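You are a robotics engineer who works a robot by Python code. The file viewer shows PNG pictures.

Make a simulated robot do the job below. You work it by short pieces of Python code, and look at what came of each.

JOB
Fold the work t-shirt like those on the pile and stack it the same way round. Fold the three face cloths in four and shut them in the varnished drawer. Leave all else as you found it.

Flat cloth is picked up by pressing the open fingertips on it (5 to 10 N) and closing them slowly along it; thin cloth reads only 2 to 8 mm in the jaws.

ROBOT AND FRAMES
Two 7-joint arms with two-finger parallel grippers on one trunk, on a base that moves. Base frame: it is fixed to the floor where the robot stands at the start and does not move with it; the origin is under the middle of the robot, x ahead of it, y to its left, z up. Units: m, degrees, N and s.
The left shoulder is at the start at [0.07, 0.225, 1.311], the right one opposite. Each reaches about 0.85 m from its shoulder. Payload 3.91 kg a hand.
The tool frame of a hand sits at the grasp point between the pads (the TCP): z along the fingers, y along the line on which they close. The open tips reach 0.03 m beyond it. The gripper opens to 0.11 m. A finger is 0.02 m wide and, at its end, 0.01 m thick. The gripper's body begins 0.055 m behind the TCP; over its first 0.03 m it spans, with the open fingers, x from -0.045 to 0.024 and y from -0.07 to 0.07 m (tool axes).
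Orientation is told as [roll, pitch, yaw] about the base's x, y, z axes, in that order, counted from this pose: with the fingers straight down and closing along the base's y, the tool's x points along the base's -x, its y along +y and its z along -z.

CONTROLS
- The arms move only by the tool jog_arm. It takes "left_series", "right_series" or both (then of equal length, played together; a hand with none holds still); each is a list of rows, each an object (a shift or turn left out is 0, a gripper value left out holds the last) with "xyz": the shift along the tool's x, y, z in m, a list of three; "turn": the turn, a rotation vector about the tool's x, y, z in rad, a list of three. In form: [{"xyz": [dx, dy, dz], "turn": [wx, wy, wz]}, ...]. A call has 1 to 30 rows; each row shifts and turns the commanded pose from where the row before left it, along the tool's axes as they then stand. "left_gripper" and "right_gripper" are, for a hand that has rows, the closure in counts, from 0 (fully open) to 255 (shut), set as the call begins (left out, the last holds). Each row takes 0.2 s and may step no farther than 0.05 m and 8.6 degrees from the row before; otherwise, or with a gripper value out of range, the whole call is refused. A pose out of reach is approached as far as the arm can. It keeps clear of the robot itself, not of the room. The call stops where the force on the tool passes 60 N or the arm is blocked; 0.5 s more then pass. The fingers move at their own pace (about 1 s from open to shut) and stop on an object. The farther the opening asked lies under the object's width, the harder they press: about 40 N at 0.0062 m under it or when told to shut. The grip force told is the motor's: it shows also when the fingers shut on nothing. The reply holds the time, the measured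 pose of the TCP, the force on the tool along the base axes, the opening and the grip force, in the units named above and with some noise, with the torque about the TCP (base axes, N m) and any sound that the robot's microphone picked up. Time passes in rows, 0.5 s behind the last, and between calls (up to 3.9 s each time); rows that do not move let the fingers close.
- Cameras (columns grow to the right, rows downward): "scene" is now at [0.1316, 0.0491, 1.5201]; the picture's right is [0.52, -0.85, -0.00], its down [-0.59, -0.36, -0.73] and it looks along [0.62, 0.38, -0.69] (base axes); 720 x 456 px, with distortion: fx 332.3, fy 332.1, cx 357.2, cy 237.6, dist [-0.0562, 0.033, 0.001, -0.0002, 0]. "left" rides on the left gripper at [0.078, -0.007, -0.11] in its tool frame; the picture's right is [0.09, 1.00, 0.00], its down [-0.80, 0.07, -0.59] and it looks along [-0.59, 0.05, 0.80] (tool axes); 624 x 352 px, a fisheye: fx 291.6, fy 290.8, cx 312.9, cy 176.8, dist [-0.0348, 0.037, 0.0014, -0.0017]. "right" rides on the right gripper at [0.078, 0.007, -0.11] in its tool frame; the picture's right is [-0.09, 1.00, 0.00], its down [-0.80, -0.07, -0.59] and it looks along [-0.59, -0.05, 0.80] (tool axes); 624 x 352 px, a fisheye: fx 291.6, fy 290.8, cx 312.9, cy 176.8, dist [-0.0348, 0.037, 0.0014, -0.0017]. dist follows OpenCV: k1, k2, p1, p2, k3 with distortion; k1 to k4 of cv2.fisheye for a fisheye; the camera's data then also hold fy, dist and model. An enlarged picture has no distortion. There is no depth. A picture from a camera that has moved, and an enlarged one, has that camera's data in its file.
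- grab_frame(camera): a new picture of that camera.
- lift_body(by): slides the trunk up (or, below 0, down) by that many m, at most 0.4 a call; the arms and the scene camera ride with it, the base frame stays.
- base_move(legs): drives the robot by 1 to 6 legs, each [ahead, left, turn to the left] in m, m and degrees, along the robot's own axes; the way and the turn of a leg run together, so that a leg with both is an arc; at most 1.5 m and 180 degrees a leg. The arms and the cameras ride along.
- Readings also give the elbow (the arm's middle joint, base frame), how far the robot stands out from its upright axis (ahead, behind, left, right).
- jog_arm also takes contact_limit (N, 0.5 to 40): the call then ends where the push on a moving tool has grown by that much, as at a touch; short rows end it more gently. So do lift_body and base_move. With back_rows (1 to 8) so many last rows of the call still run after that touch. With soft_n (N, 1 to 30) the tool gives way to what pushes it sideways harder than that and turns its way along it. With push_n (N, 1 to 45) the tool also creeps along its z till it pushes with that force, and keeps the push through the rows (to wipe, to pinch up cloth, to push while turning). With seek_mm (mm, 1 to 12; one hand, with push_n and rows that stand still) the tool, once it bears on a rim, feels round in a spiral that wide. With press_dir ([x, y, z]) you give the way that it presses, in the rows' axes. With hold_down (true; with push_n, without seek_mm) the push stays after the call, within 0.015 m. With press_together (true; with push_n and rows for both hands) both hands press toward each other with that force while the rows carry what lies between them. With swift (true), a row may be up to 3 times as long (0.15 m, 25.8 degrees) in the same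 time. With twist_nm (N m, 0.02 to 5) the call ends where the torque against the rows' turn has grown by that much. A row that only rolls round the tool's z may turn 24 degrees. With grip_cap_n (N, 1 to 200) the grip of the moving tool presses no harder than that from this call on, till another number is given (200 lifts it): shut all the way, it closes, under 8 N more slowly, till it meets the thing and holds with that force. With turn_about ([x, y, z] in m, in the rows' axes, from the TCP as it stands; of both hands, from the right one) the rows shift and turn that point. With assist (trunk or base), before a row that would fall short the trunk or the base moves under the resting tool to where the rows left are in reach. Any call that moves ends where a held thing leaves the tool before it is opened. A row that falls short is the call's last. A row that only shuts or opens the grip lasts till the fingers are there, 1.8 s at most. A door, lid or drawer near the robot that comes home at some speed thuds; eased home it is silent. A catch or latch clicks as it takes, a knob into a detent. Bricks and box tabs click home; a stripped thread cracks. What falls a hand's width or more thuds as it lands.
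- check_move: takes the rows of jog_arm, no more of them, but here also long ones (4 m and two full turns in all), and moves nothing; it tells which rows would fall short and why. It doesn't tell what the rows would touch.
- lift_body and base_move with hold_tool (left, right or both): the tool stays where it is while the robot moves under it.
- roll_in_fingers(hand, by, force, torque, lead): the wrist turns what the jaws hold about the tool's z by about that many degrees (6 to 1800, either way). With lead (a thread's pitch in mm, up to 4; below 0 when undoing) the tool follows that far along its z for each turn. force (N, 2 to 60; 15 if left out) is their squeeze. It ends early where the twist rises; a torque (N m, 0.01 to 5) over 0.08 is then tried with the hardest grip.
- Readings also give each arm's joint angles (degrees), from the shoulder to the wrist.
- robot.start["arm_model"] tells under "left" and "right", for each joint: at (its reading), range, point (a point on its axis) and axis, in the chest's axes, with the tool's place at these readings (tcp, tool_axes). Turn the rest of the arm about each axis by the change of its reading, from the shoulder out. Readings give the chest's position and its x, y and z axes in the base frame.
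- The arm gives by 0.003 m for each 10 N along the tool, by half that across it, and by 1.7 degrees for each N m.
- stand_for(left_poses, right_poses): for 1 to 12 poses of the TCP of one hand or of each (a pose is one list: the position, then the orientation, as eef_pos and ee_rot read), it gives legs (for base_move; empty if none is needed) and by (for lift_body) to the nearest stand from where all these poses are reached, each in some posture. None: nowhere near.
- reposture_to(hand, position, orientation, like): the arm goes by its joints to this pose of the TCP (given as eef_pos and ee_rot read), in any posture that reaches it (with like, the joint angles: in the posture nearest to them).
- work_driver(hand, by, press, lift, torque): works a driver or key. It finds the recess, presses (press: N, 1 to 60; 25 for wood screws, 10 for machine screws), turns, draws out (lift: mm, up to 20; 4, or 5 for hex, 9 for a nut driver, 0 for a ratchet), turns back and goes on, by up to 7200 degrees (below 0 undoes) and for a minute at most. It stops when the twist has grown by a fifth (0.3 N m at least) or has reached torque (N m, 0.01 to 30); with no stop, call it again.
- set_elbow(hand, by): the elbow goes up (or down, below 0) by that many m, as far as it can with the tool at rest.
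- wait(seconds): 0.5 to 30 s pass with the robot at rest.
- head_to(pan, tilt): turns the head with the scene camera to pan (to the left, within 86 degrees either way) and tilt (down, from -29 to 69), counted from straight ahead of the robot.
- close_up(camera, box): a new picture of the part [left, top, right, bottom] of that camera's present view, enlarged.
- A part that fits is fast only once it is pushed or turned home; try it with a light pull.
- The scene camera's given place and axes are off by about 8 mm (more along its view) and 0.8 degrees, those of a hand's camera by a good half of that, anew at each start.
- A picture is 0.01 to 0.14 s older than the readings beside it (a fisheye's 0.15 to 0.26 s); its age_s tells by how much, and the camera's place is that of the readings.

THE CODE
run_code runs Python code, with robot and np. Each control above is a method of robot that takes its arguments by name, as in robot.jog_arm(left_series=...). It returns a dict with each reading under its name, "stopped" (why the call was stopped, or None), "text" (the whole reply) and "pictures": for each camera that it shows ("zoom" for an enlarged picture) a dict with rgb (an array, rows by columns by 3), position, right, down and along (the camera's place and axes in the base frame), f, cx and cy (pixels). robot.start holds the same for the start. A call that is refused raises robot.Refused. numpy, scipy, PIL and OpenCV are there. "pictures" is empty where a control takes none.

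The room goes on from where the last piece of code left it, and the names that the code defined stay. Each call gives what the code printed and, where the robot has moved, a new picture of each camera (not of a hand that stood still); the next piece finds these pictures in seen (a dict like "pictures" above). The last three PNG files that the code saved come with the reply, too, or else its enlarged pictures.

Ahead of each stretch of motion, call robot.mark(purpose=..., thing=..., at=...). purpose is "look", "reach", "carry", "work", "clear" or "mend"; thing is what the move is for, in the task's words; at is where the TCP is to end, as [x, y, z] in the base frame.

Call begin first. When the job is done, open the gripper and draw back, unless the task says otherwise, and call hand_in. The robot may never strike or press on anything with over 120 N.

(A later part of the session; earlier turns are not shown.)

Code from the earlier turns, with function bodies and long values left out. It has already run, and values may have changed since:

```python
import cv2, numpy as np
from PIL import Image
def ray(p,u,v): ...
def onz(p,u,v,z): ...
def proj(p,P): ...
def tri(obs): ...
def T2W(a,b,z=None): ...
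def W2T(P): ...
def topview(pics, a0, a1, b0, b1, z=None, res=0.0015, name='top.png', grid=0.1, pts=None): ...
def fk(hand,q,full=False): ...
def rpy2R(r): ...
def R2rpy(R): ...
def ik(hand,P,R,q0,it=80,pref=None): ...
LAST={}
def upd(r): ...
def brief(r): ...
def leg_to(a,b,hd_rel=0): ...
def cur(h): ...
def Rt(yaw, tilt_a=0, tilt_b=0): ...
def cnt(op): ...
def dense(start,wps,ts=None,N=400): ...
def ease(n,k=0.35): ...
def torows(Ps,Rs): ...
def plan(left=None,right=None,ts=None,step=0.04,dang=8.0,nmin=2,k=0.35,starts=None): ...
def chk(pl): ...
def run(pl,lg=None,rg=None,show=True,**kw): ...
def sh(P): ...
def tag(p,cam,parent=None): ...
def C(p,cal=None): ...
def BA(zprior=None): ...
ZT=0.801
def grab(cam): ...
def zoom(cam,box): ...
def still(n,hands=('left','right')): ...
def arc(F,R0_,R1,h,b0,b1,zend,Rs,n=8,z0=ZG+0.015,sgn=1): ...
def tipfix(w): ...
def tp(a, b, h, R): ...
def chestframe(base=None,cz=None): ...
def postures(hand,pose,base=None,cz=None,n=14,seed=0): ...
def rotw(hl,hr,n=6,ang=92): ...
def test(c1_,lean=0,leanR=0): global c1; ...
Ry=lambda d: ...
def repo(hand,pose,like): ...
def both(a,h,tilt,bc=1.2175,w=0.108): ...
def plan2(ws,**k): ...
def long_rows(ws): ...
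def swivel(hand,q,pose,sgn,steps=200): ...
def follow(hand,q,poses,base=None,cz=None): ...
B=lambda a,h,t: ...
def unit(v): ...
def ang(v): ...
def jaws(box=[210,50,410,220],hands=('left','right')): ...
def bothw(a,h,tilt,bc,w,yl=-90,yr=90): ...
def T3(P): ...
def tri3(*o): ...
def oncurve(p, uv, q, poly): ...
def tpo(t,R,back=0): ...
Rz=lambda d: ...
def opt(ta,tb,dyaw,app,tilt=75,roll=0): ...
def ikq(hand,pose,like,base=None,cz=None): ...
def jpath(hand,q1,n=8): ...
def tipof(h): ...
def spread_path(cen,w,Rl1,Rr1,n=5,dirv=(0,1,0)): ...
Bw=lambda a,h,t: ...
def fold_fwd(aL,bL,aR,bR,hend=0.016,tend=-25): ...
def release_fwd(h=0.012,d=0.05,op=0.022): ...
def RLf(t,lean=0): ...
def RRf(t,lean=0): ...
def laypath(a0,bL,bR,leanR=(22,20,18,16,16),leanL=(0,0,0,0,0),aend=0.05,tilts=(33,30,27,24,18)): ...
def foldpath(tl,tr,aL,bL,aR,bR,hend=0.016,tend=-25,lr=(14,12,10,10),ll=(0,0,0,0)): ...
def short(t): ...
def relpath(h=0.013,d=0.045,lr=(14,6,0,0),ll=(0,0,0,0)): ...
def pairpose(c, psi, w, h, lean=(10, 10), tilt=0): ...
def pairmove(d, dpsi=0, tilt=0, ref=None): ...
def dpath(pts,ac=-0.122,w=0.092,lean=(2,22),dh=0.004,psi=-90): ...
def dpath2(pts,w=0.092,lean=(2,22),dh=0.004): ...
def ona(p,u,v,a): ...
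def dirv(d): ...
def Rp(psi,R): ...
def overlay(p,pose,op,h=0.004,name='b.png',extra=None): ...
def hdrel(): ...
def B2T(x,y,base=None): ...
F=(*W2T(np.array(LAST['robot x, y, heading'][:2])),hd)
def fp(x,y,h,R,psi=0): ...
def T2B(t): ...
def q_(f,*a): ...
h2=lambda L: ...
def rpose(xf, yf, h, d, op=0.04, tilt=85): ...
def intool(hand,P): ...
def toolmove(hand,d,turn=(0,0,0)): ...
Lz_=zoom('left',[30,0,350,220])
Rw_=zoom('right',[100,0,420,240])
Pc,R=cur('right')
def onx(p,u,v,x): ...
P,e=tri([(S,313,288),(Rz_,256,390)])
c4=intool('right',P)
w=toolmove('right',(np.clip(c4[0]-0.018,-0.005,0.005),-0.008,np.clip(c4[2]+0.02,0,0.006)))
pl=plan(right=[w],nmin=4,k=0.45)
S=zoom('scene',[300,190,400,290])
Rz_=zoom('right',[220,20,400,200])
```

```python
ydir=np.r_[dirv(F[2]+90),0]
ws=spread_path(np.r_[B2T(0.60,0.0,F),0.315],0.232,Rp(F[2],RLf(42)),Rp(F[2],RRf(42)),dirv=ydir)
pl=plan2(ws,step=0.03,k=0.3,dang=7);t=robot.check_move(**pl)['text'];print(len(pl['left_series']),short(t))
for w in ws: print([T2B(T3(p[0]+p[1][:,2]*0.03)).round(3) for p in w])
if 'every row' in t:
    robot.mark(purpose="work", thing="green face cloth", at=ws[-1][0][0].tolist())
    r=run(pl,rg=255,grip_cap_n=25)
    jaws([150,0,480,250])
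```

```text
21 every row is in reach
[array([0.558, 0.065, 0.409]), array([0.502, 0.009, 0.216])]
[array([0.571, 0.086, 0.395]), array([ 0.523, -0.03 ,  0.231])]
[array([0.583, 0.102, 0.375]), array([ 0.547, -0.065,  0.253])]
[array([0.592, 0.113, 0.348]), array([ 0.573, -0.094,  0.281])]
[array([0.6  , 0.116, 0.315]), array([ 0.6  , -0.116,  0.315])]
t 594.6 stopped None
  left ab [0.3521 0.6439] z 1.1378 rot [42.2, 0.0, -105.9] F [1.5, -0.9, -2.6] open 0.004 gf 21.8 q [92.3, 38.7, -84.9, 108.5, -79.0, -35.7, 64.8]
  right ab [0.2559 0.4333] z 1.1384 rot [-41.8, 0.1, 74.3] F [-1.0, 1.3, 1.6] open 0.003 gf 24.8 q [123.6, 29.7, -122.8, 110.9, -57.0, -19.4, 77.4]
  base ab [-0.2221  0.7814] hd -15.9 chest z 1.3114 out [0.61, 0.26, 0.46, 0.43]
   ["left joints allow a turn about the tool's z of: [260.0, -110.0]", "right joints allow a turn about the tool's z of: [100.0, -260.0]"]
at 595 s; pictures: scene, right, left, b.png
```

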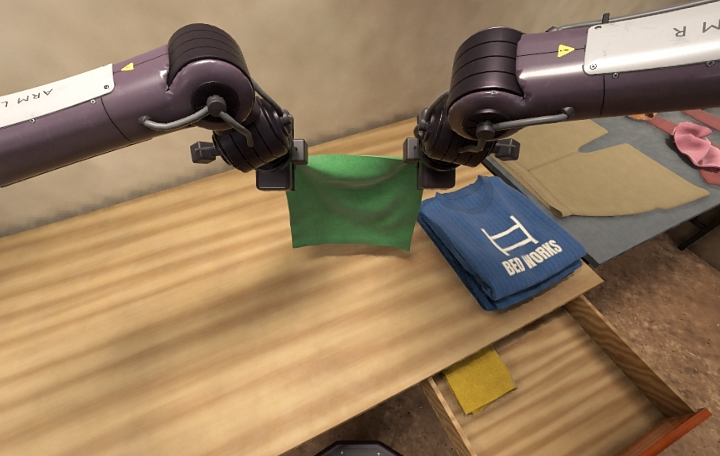

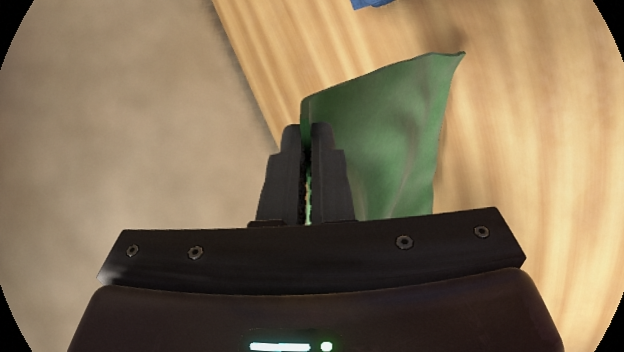

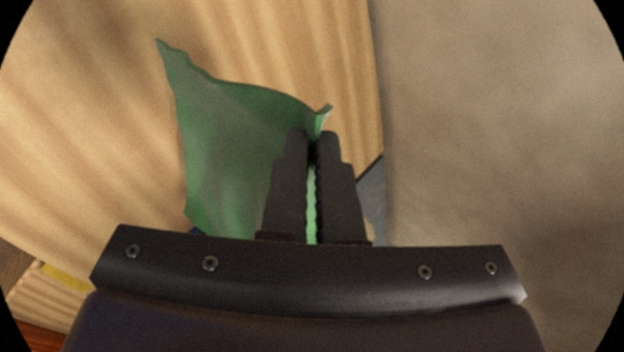

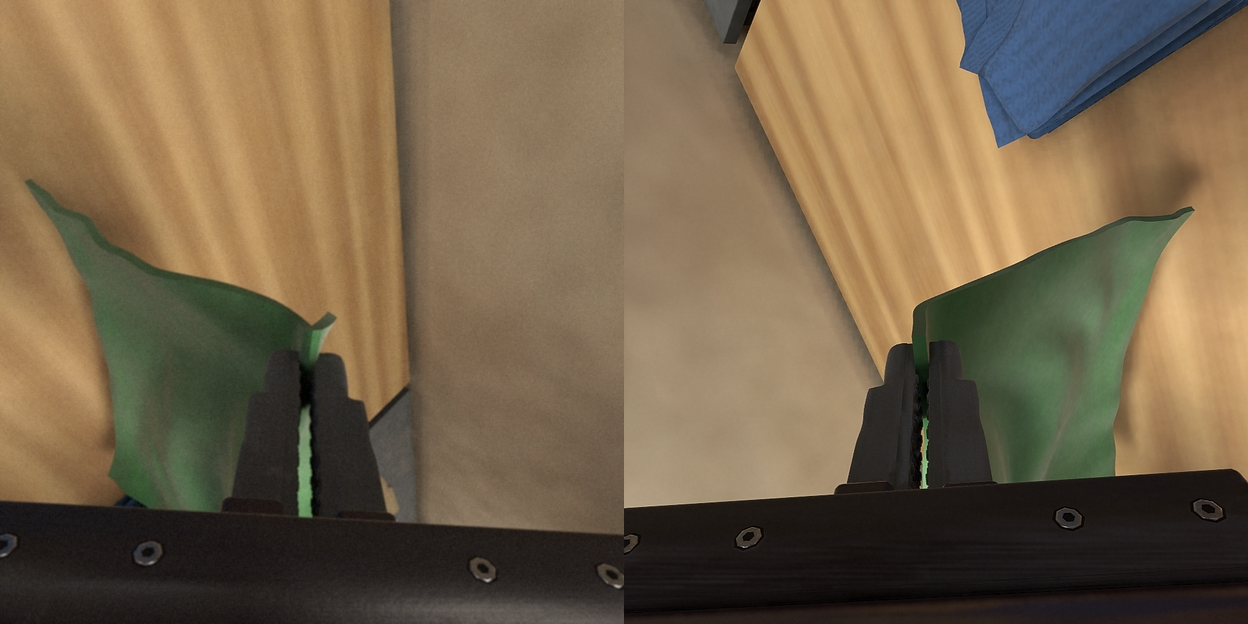

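```python
class Lay:
    def __init__(s,cx,cy,yaw):
        s.o=B2T(cx,cy,F);s.psi=F[2]+yaw
    def pt(s,u,v): return s.o+u*dirv(s.psi)+v*dirv(s.psi+90)
    def uv(s,t): d=np.array(t[:2])-s.o;return np.r_[d@dirv(s.psi),d@dirv(s.psi+90),t[2:]]
    def L(s,u,v,h,t,lean=0): return tp(*s.pt(u,v),h,Rp(s.psi,RLf(t,lean)))
    def R(s,u,v,h,t,lean=0): return tp(*s.pt(u,v),h,Rp(s.psi,RRf(t,lean)))
    def lay(s,w=0.119,duL=0.012,dhL=-0.012):
        # strip centre at u=0, far edge near u=+0.07
        return [(s.L(u+duL*f,w,h+dhL,t),s.R(u,-w,h,t)) for u,h,t,f in[(0.125,0.275,40,0),(0.085,0.245,36,0.3),(0.015,0.19,30,0.7),(-0.07,0.12,24,1),(-0.135,0.105,16,1)]]
    def fold(s,l0,r0,l1,r1,hl=0.03,hr=0.017,tl=-18,tr=-18):
        ws=[]
        for f,h,k in[(0.3,0.112,-0.3),(0.6,0.092,0.3),(0.85,0.055,0.8),(1,0,1)]:
            g=min(1,f*1.6)
            ws.append((s.L(l0[0]+(l1[0]-l0[0])*f,l0[1]+(l1[1]-l0[1])*g,max(h-0.008,hl+(0.012 if f<1 else 0)),tl*k),s.R(r0[0]+(r1[0]-r0[0])*f,r0[1]+(r1[1]-r0[1])*g,max(h,hr),tr*k)))
        return ws
    def pinch(s,lean=(4,14),v=0.113):
        c=s.pt(0,v)
        return [pairpose(s.pt(0.06,v*0.5),s.psi-45,0.18,0.07,(lean[0]/2,lean[1]/2),4),pairpose(c,s.psi-88,0.108,0.04,lean),pairpose(c,s.psi-90,0.095,0.008,lean)]
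for cx,cy,yaw in[(0.48,0,0),(0.48,-0.04,0),(0.47,-0.04,15),(0.46,-0.04,25),(0.48,-0.02,25)]:
    Y=Lay(cx,cy,yaw)
    seq=Y.lay()+Y.fold((-0.123,0.119),(-0.135,-0.119),(0.025,0.119),(0.04,-0.119))+[(Y.L(0.085,0.119,0.02,0),Y.R(0.085,-0.119,0.015,0)),(Y.L(0.09,0.119,0.07,10),Y.R(0.09,-0.119,0.07,10))]+Y.pinch()
    seq+=[pairpose(Y.pt(0,0.07),Y.psi-88,0.095,0.14,(4,14)),pairpose(Y.pt(0,0.02),Y.psi-70,0.095,0.24,(4,14)),pairpose(B2T(0.46,0,F),F[2]-10,0.095,0.29,(4,14),5)]
    print((cx,cy,yaw),short(robot.check_move(**long_rows(seq))['text']))
```

```text
(0.48, 0, 0) right hand would fall short: row 15 (row 15: joint 5, 7 at its end (1 is at the shoulder); shor
(0.48, -0.04, 0) right hand would fall short: row 15 (row 15: joint 5, 7 at its end (1 is at the shoulder); shor
(0.47, -0.04, 15) every row is in reach
(0.46, -0.04, 25) right hand would fall short: row 9 (row 9: joint 3 at its end (1 is at the shoulder); short by 
(0.48, -0.02, 25) right hand would fall short: row 9, 10 (row 9: joint 3 at its end (1 is at the shoulder); short
at 596 s; pictures: scene
```

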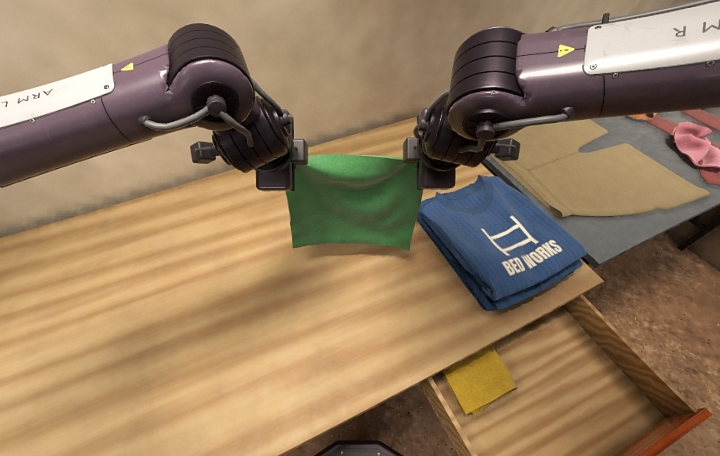

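```python
Y=Lay(0.47,-0.04,15);ws=Y.lay()
ws=[(Y.L(0.135,0.119,0.29,42),Y.R(0.135,-0.119,0.302,42))]+ws
pl=plan2(ws,step=0.022,k=0.25,dang=4);t=robot.check_move(**pl)['text'];print(len(pl['left_series']),short(t))
if 'every row' in t:
    robot.mark(purpose="work", thing="green face cloth", at=ws[-1][0][0].tolist())
    r=run(pl)
    S=zoom('scene',[270,220,490,390]);Image.fromarray(S['rgb']).save('a.png');topview([S],0.0,0.36,0.34,0.76,res=0.0005,z=ZT+0.003,grid=0.05);jaws([100,0,524,280])
```

```text
24 every row is in reach
t 601.6 stopped None
  left ab [0.0784 0.6873] z 0.9231 rot [16.0, 0.2, -90.8] F [0.1, -2.0, -2.1] open 0.004 gf 21.7 q [92.4, 6.2, -121.2, 121.7, -72.6, -26.2, 130.4]
  right ab [0.0276 0.4553] z 0.9344 rot [-16.3, 0.0, 88.9] F [-0.6, -0.6, 1.4] open 0.003 gf 24.7 q [93.7, 57.4, -123.9, 130.7, -53.3, -31.0, 49.1]
  base ab [-0.2221  0.7814] hd -15.9 chest z 1.3111 out [0.44, 0.26, 0.32, 0.54]
   ["left joints allow a turn about the tool's z of: [220.0, -40.0]", "right joints allow a turn about the tool's z of: [120.0, -220.0]"]
at 602 s; pictures: scene, right, left, a.png, top.png, b.png
```

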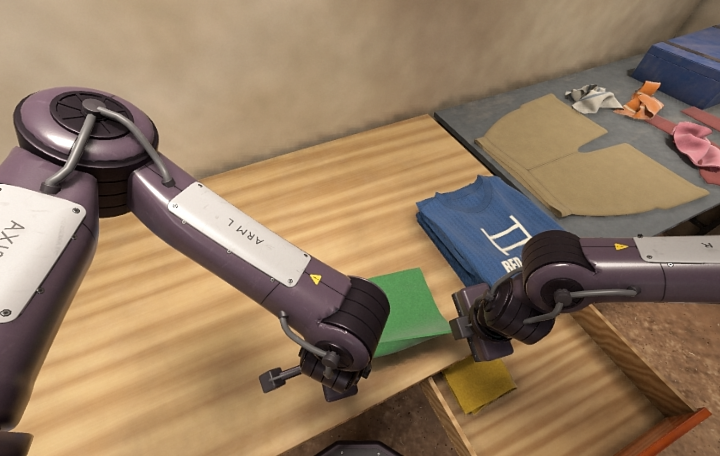

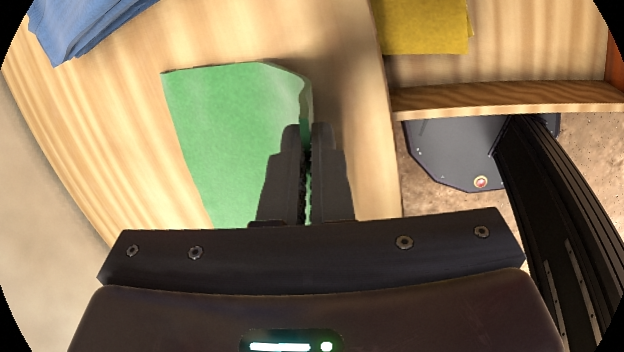

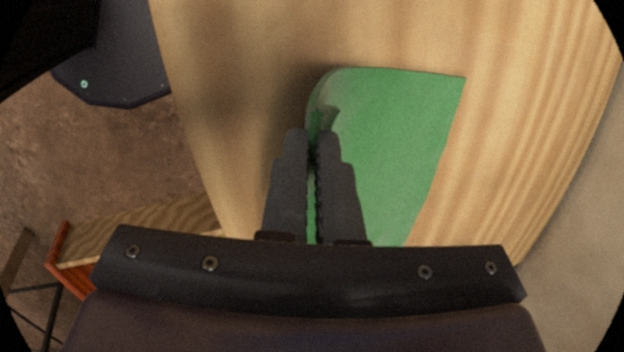

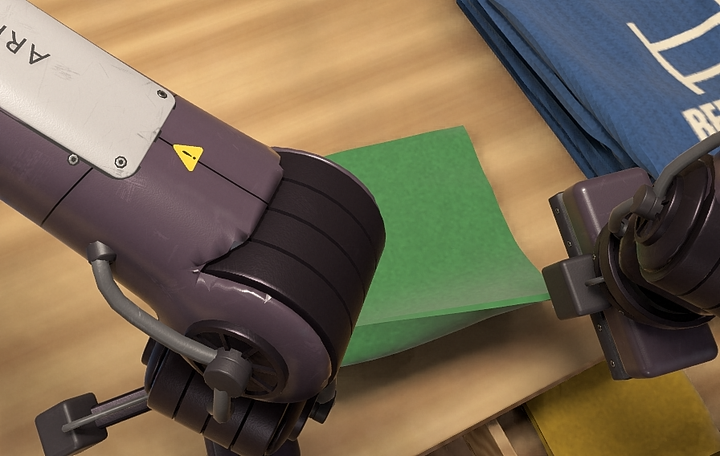

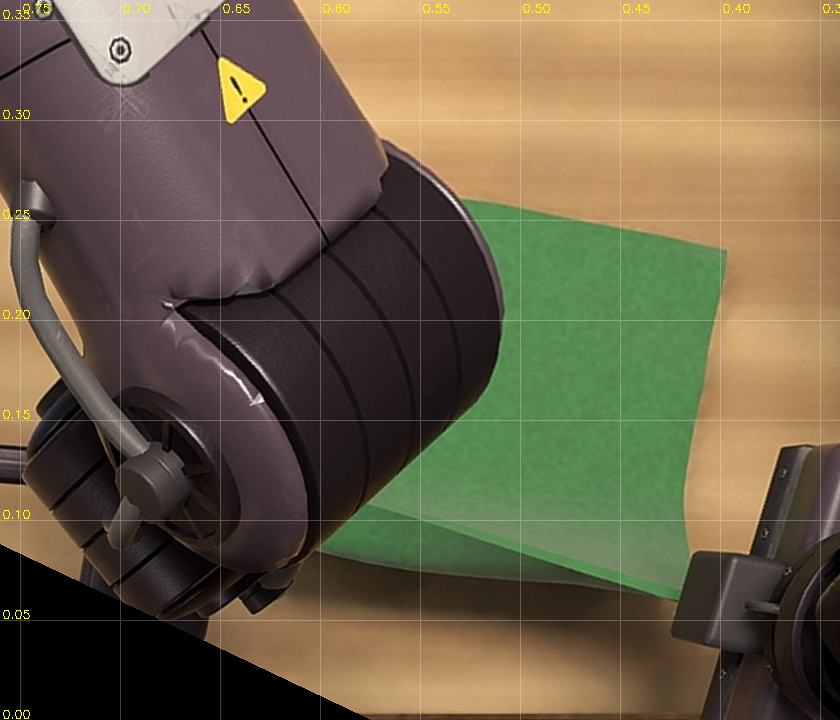

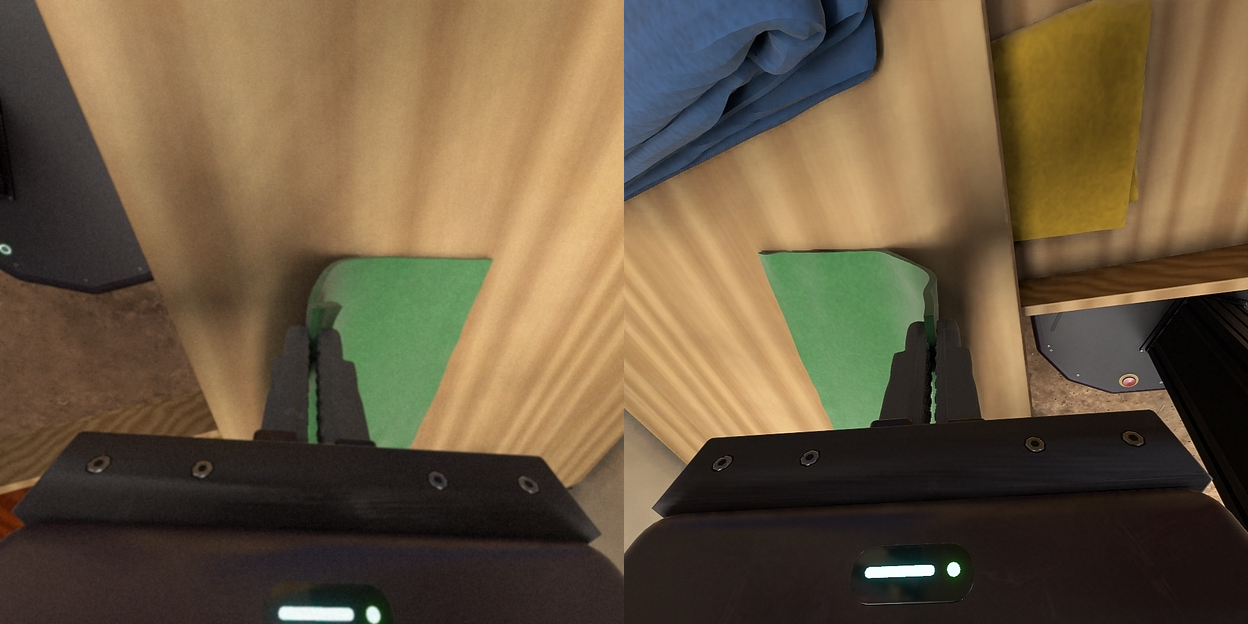

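```python
Lw_=zoom('left',[100,0,524,280]);Rw_=zoom('right',[100,0,524,280])
for n,p,uv in[('L corner',Lw_,(492,260)),('L side',Lw_,(350,257)),('far',Lw_,(425,420)),('R corner',Rw_,(760-624,254)),('R side',Rw_,(870-624,251)),('far',Rw_,(820-624,410)),('R scene',S,(463,126))]:
    print(n,Y.uv(T3(onz(p,*uv,ZT+0.004))).round(4))
print(Y.uv(tipof('left')),Y.uv(tipof('right')))
```

```text
L corner [0.071 0.136 0.004]
L side [-0.0688  0.1361  0.004 ]
far [ 0.0763 -0.0695  0.004 ]
R corner [ 0.0706 -0.1393  0.004 ]
R side [-0.048  -0.1391  0.004 ]
far [0.084 0.068 0.004]
R scene [ 0.0703 -0.1407  0.004 ]
[-0.1232  0.1186  0.0933] [-0.1338 -0.1188  0.1046]
at 602 s; pictures: 997_zoom.png, 999_zoom.png
```

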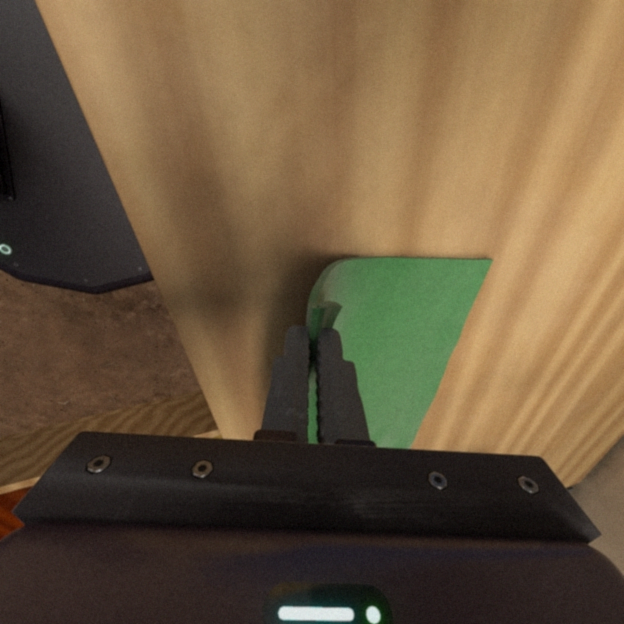

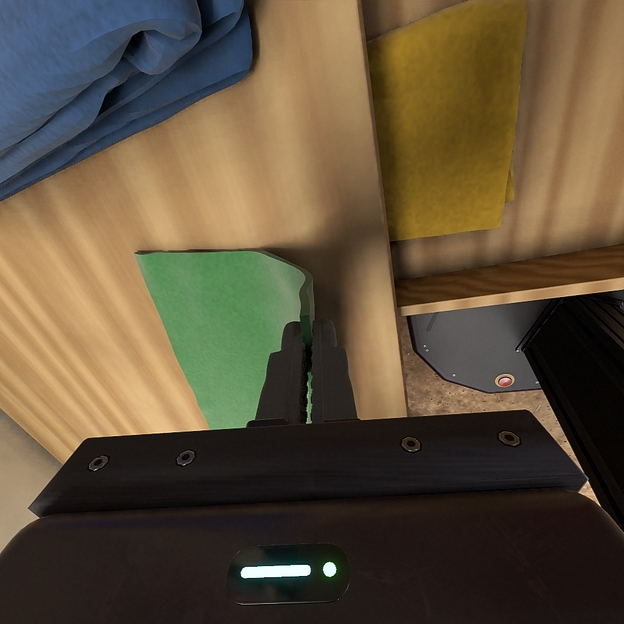

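```python
l0,r0=Y.uv(tipof('left')),Y.uv(tipof('right'))
for tr_ in(-20,-17,-14):
    ws=Y.fold(l0,r0,(0.021,0.118),(0.037,-0.1195),hl=0.03,hr=0.021,tl=-22,tr=tr_)
    pl=plan2(ws,step=0.022,k=0.25,dang=5);t=robot.check_move(**pl)['text'];print(tr_,len(pl['left_series']),short(t))
    if 'every row' in t:break
if 'every row' in t:
    robot.mark(purpose="work", thing="green face cloth", at=ws[-1][0][0].tolist())
    r=run(pl);jaws([130,0,490,260])
```

```text
-20 13 right hand would fall short: row 13 (row 13: joint 3 at its end (1 is at the shoulder); short b
-17 13 every row is in reach
t 605.6 stopped None
  left ab [0.2405 0.66  ] z 0.8593 rot [-21.9, -0.4, -90.6] F [1.3, -3.7, -0.9] open 0.004 gf 21.9 q [84.6, 11.5, -124.5, 65.4, -61.5, 29.8, 71.5]
  right ab [0.212  0.4227] z 0.8491 rot [16.9, 0.0, 89.4] F [0.7, 2.2, -0.8] open 0.003 gf 24.6 q [78.5, -1.5, -130.5, 33.3, -72.5, 32.4, 23.4]
  base ab [-0.2221  0.7814] hd -15.9 chest z 1.3093 out [0.66, 0.26, 0.35, 0.29]
   ["left joints allow a turn about the tool's z of: [260.0, -110.0]", "right joints allow a turn about the tool's z of: [160.0, -210.0]"]
at 606 s; pictures: scene, right, left, b.png
```

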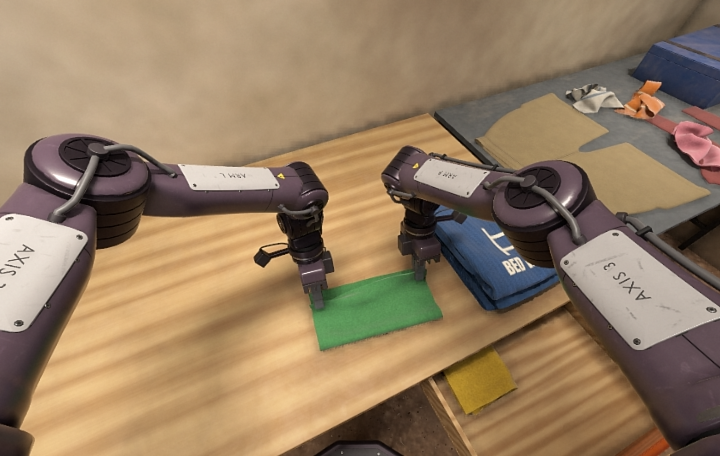

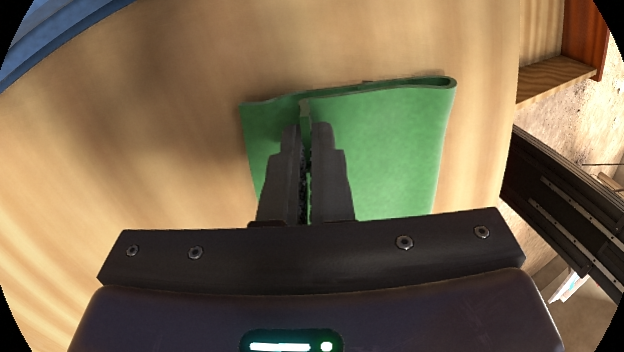

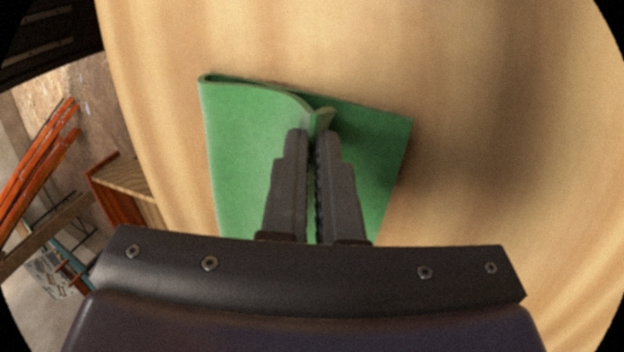

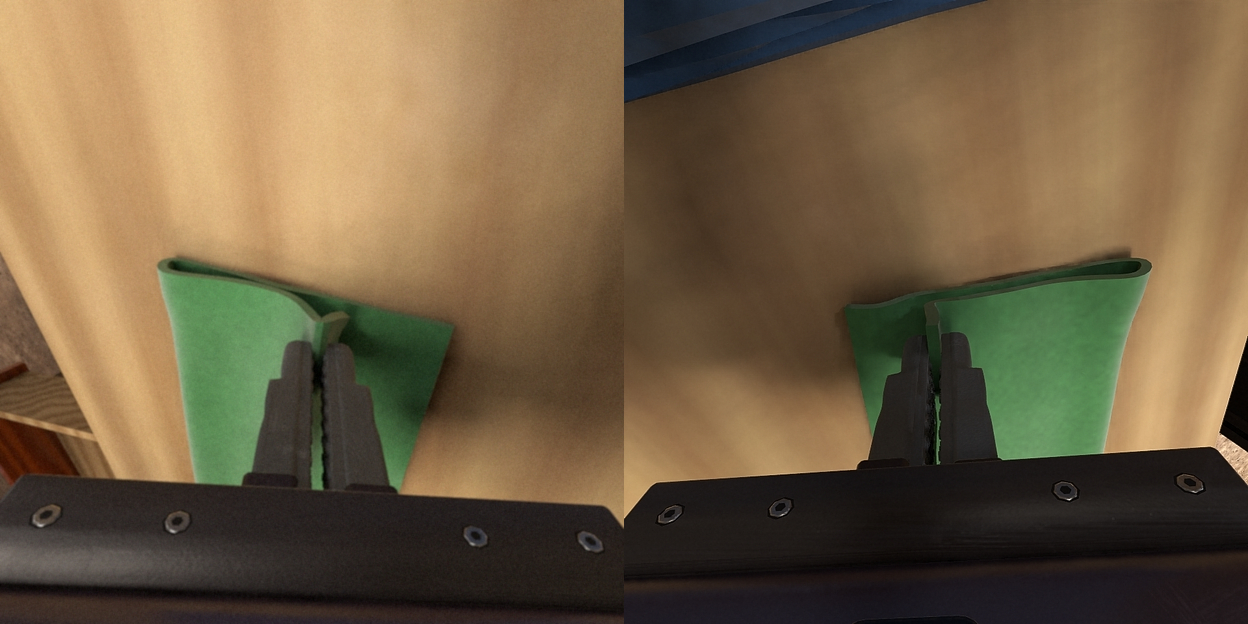

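```python
Lw_=zoom('left',[130,0,490,260]);Rw_=zoom('right',[130,0,490,260])
fl=Y.uv(T3(onz(Lw_,159,263,ZT+0.008)));fr=Y.uv(T3(onz(Rw_,1151-624,265,ZT+0.008)))
cl=Y.uv(T3(onz(Lw_,453,326,ZT+0.004)));cr=Y.uv(T3(onz(Rw_,846-624,305,ZT+0.004)))
print(fl.round(4),cl.round(4),fr.round(4),cr.round(4));Image.fromarray(np.zeros((8,8,3),np.uint8)).save('a.png')
```

```text
[-0.0748  0.1325  0.008 ] [0.0708 0.1344 0.004 ] [-0.0764 -0.135   0.008 ] [ 0.0696 -0.1425  0.004 ]
at 606 s; pictures: a.png
```

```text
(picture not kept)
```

```python
S=zoom('scene',[290,250,460,365]);Image.fromarray(S['rgb']).resize((1440,912),Image.LANCZOS).save('a.png')
pts=[Y.pt(u,v) for u in(-0.075,0.07) for v in(-0.14,0.135)]
topview([S],0.05,0.33,0.37,0.73,res=0.0004,z=ZT+0.008,grid=0.05,pts=pts);
```

```text
at 606 s; pictures: a.png, top.png
```

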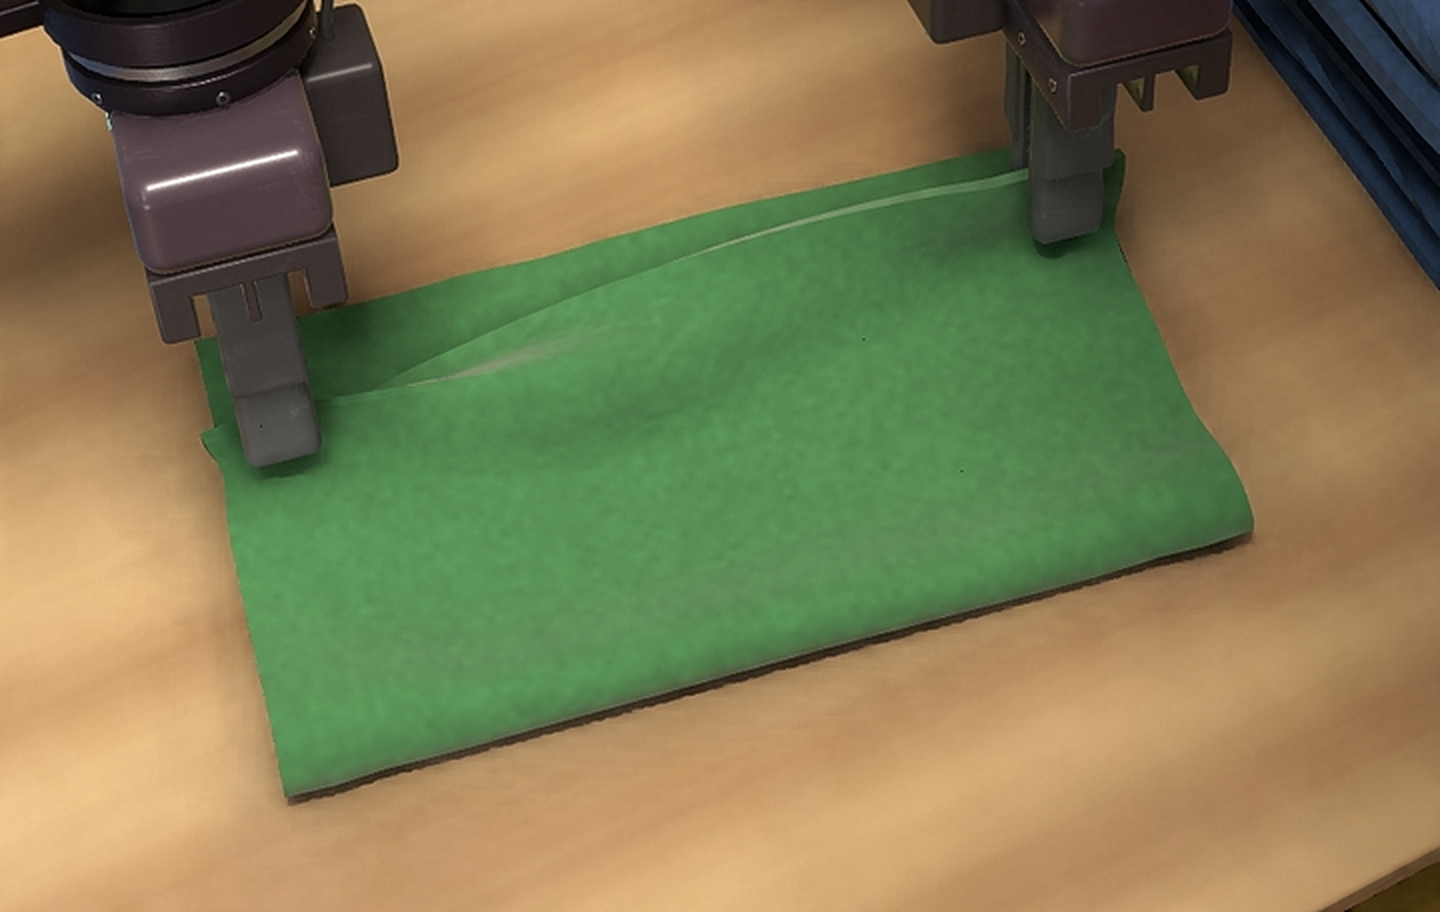

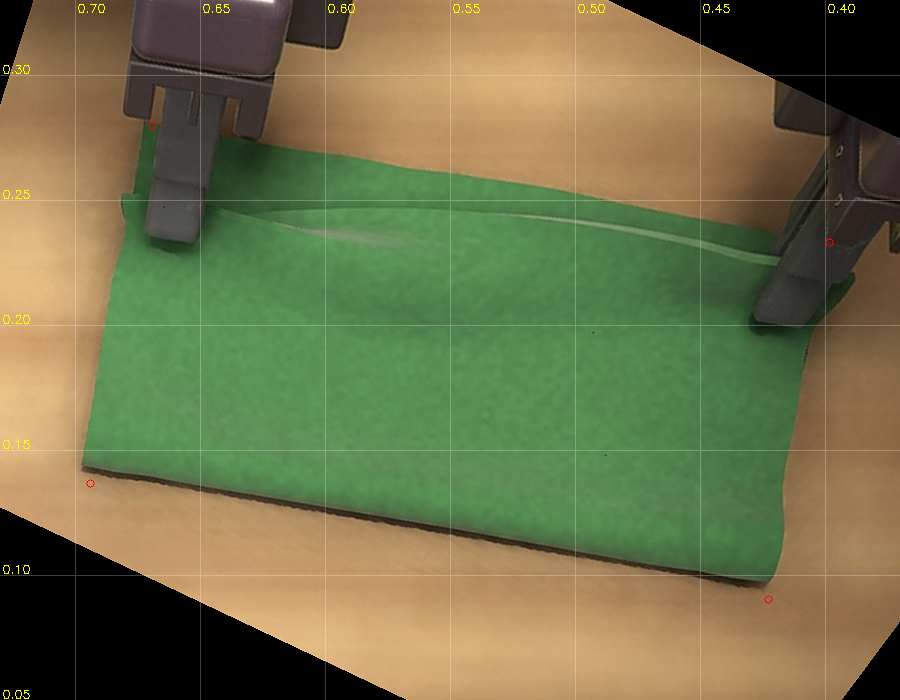

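```python
ws=[(Y.L(0.025,0.118,0.03,-20),Y.R(0.04,-0.1195,0.021,-14)),(Y.L(0.032,0.118,0.036,-14),Y.R(0.052,-0.1195,0.022,-6)),(Y.L(0.05,0.115,0.07,0),Y.R(0.062,-0.115,0.06,3))]
pl=plan2(ws,ts=[0.3,0.65,1],nmin=10,k=0.25,dang=5);t=robot.check_move(**pl)['text'];print(len(pl['left_series']),short(t))
if 'every row' in t:
    robot.mark(purpose="clear", thing="green face cloth", at=ws[-1][0][0].tolist())
    r=run(pl,lg=cnt(0.04),rg=cnt(0.04));jaws([130,0,490,260])
    S=zoom('scene',[290,250,460,365]);topview([S],0.05,0.33,0.37,0.73,res=0.0004,z=ZT+0.008,grid=0.05,pts=pts);
```

```text
10 every row is in reach
t 608.8 stopped None
  left ab [0.256  0.6525] z 0.9007 rot [-0.2, 0.3, -90.9] F [-0.3, -0.6, -0.1] open 0.0399 gf 0.0 q [93.4, 17.5, -123.1, 86.9, -58.3, 4.8, 84.9]
  right ab [0.2284 0.4253] z 0.8918 rot [-2.7, 0.0, 89.3] F [-0.5, 0.0, -0.8] open 0.0399 gf 0.0 q [87.0, 20.7, -116.4, 71.7, -60.6, 3.8, 38.0]
  base ab [-0.2221  0.7814] hd -15.9 chest z 1.3095 out [0.62, 0.26, 0.38, 0.4]
   ["left joints allow a turn about the tool's z of: [270.0, -100.0]", "right joints allow a turn about the tool's z of: [150.0, -230.0]"]
at 609 s; pictures: scene, right, left, b.png, top.png
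```

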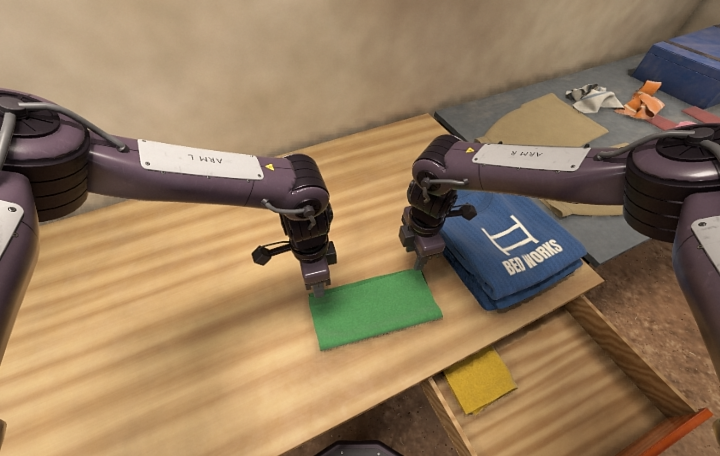

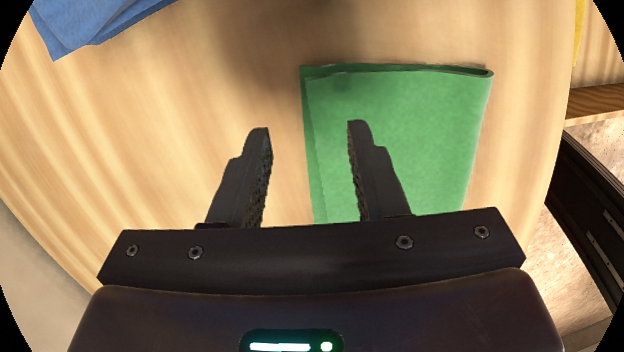

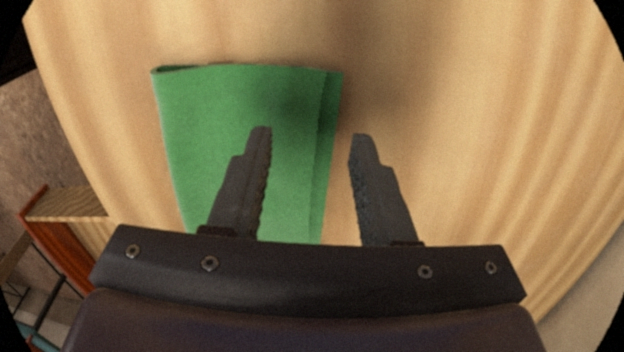

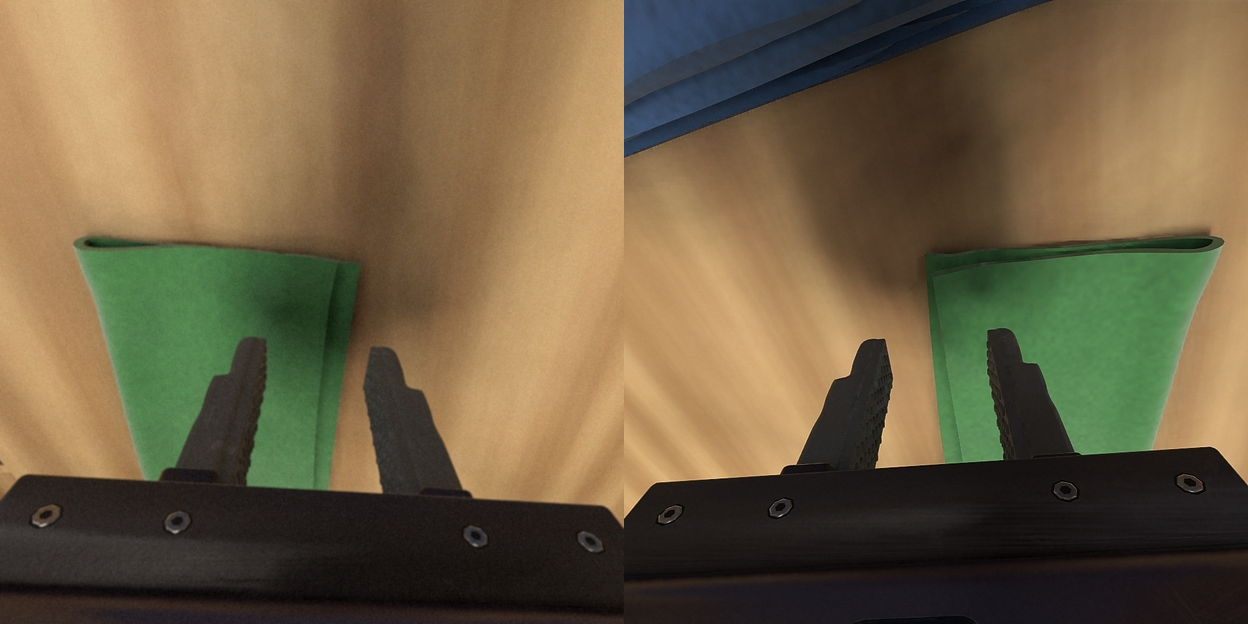

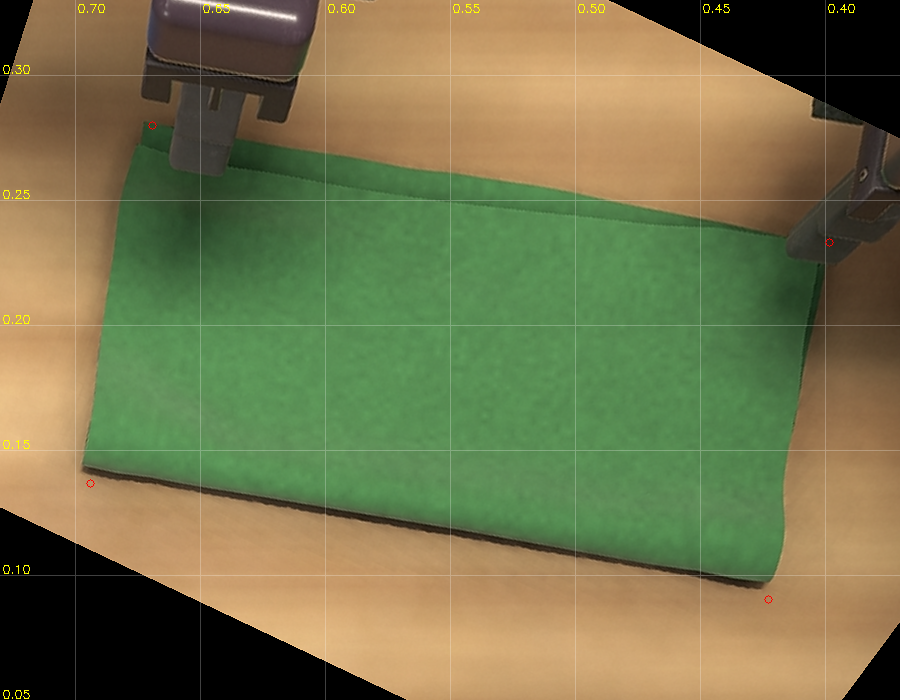

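```python
Lw_=zoom('left',[130,0,490,260])
for uv in[(336,261),(250,250),(150,246),(360,264)]:print(Y.uv(T3(onz(Lw_,*uv,ZT+0.008))).round(4))
for lean in[(5,15),(6,18)]:
    c=Y.pt(-0.001,0.109);psi=Y.psi-90
    ws=[pairpose(Y.pt(0.035,0.06),Y.psi-45,0.175,0.07,(2,8),3),pairpose(c,psi+3,0.104,(0.04,0.042),lean),pairpose(c,psi,0.091,(0.016,0.019),lean)]
    pl=plan2(ws,ts=[0.42,0.8,1],step=0.03,k=0.25,dang=7.5);t=robot.check_move(**pl)['text'];print(lean,len(pl['left_series']),short(t))
    if 'every row' in t:break
if 'every row' in t:
    robot.mark(purpose="reach", thing="green face cloth", at=ws[-1][0][0].tolist())
    r=run(pl)
    Lz_=zoom('left',[170,20,450,240]);Rz_=zoom('right',[170,20,450,240]);wq=pairpose(c,psi,0.091,(0.008,0.009),lean)
    Image.fromarray(np.hstack([overlay(Lz_,wq[0],0.04,name=None),overlay(Rz_,wq[1],0.04,name=None)])).save('b.png')
```

```text
[0.0573 0.1368 0.008 ]
[0.0131 0.1382 0.008 ]
[-0.0371  0.1356  0.008 ]
[0.0699 0.1364 0.008 ]
(5, 15) 19 every row is in reach
t 613.8 stopped None
  left ab [0.2532 0.6472] z 0.8471 rot [0.3, -4.8, 179.1] F [0.9, -1.3, -0.4] open 0.0399 gf 0.0 q [86.8, 12.5, -126.9, 75.9, -53.1, 10.0, -8.8]
  right ab [0.1543 0.6642] z 0.8479 rot [0.1, -15.1, -1.1] F [0.4, 1.8, 0.8] open 0.0399 gf 0.0 q [65.2, 7.8, -102.8, 90.0, -65.9, -38.4, 152.6]
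  base ab [-0.2221  0.7814] hd -15.9 chest z 1.3119 out [0.6, 0.26, 0.36, 0.31]
   ["left joints allow a turn about the tool's z of: [170.0, -200.0]", "right joints allow a turn about the tool's z of: [200.0, -200.0]"]
at 614 s; pictures: scene, right, left, b.png
```

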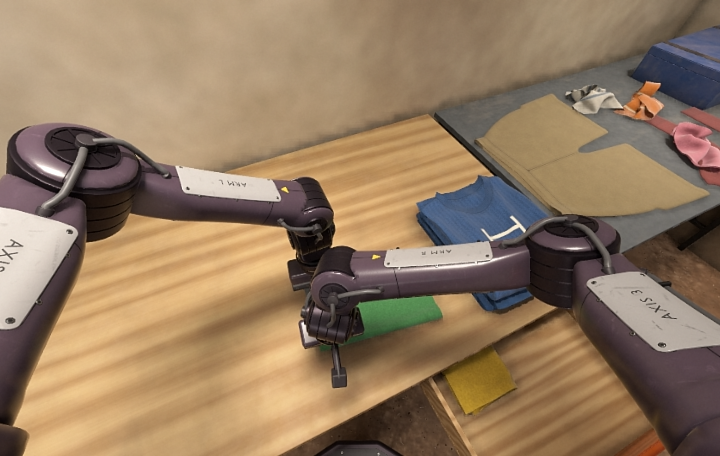

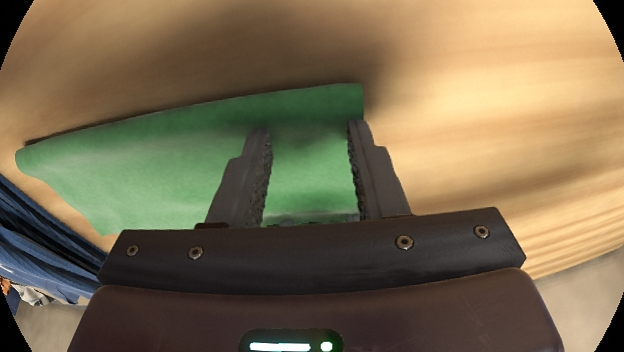

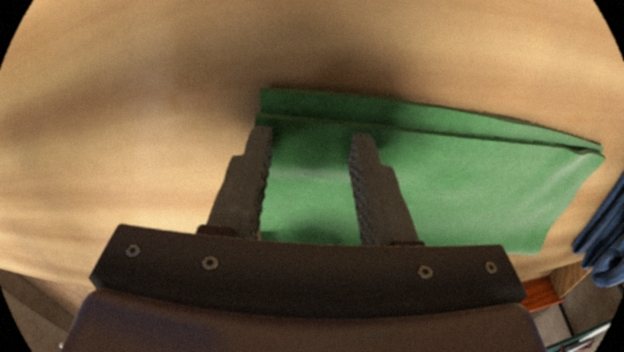

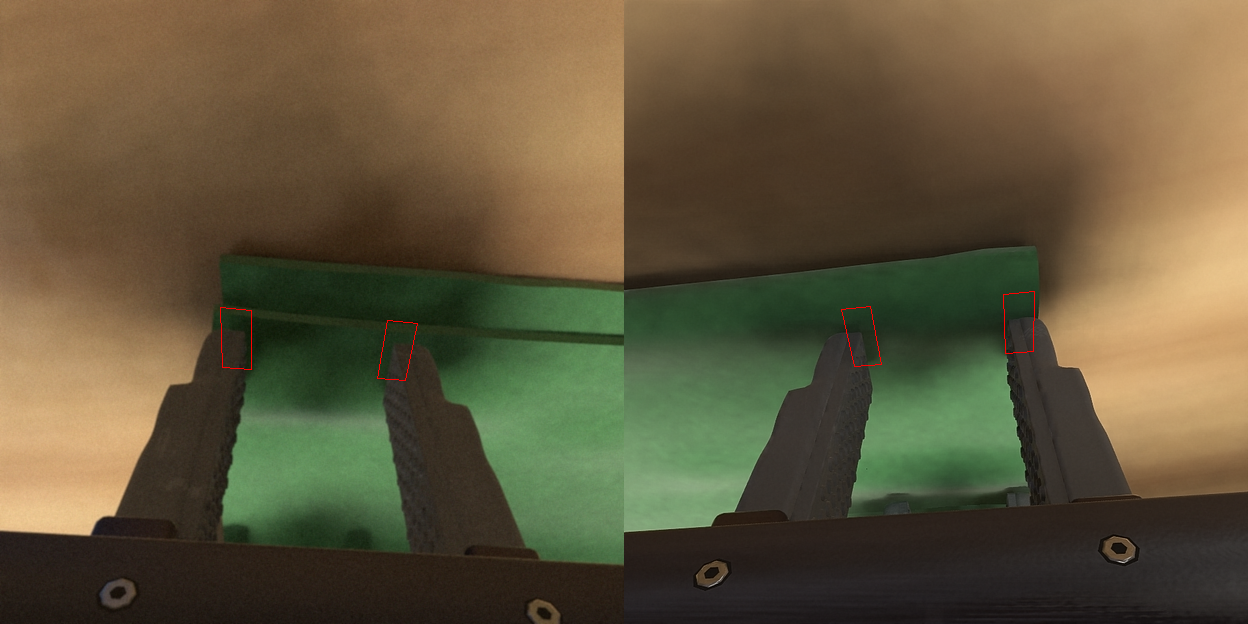

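```python
c=Y.pt(-0.006,0.1115)
ws=[pairpose(c,psi,0.091,(0.014,0.016),lean),pairpose(c,psi,0.091,(0.007,0.009),lean)]
robot.mark(purpose="reach", thing="green face cloth", at=ws[-1][0][0].tolist())
r=run(plan2(ws,nmin=3,k=0.3),show=False)
r=run(still(4),push_n=8,show=False);print(tipof('left'),tipof('right'),LAST['left_ft_force'],LAST['right_ft_force'])
r=run(still(7),lg=255,rg=255,push_n=8,grip_cap_n=7,show=False);print(LAST['left_opening'],LAST['right_opening'])
r=run(still(4),lg=255,rg=255,push_n=7,grip_cap_n=25)
jaws([230,50,400,190])
```

```text
[0.2457 0.6512 0.0054] [0.1564 0.6666 0.008 ] [-1.2, -0.5, 8.4] [-1.8, 2.2, 5.5]
0.0079 0.0089
t 621.7 stopped None
  left ab [0.2482 0.6505] z 0.8373 rot [0.2, -5.2, 179.2] F [-1.4, -2.0, 7.1] open 0.0046 gf 25.3 q [85.4, 12.4, -127.0, 75.1, -52.6, 9.6, -9.1]
  right ab [0.1497 0.6684] z 0.8371 rot [-0.3, -15.2, -0.6] F [0.4, 2.2, 6.8] open 0.0046 gf 35.4 q [63.8, 7.1, -103.6, 88.7, -64.5, -39.5, 151.1]
  base ab [-0.2221  0.7814] hd -15.8 chest z 1.3119 out [0.59, 0.26, 0.35, 0.31]
   ["left joints allow a turn about the tool's z of: [170.0, -200.0]", "right joints allow a turn about the tool's z of: [190.0, -190.0]"]
at 622 s; pictures: scene, right, left, b.png
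```

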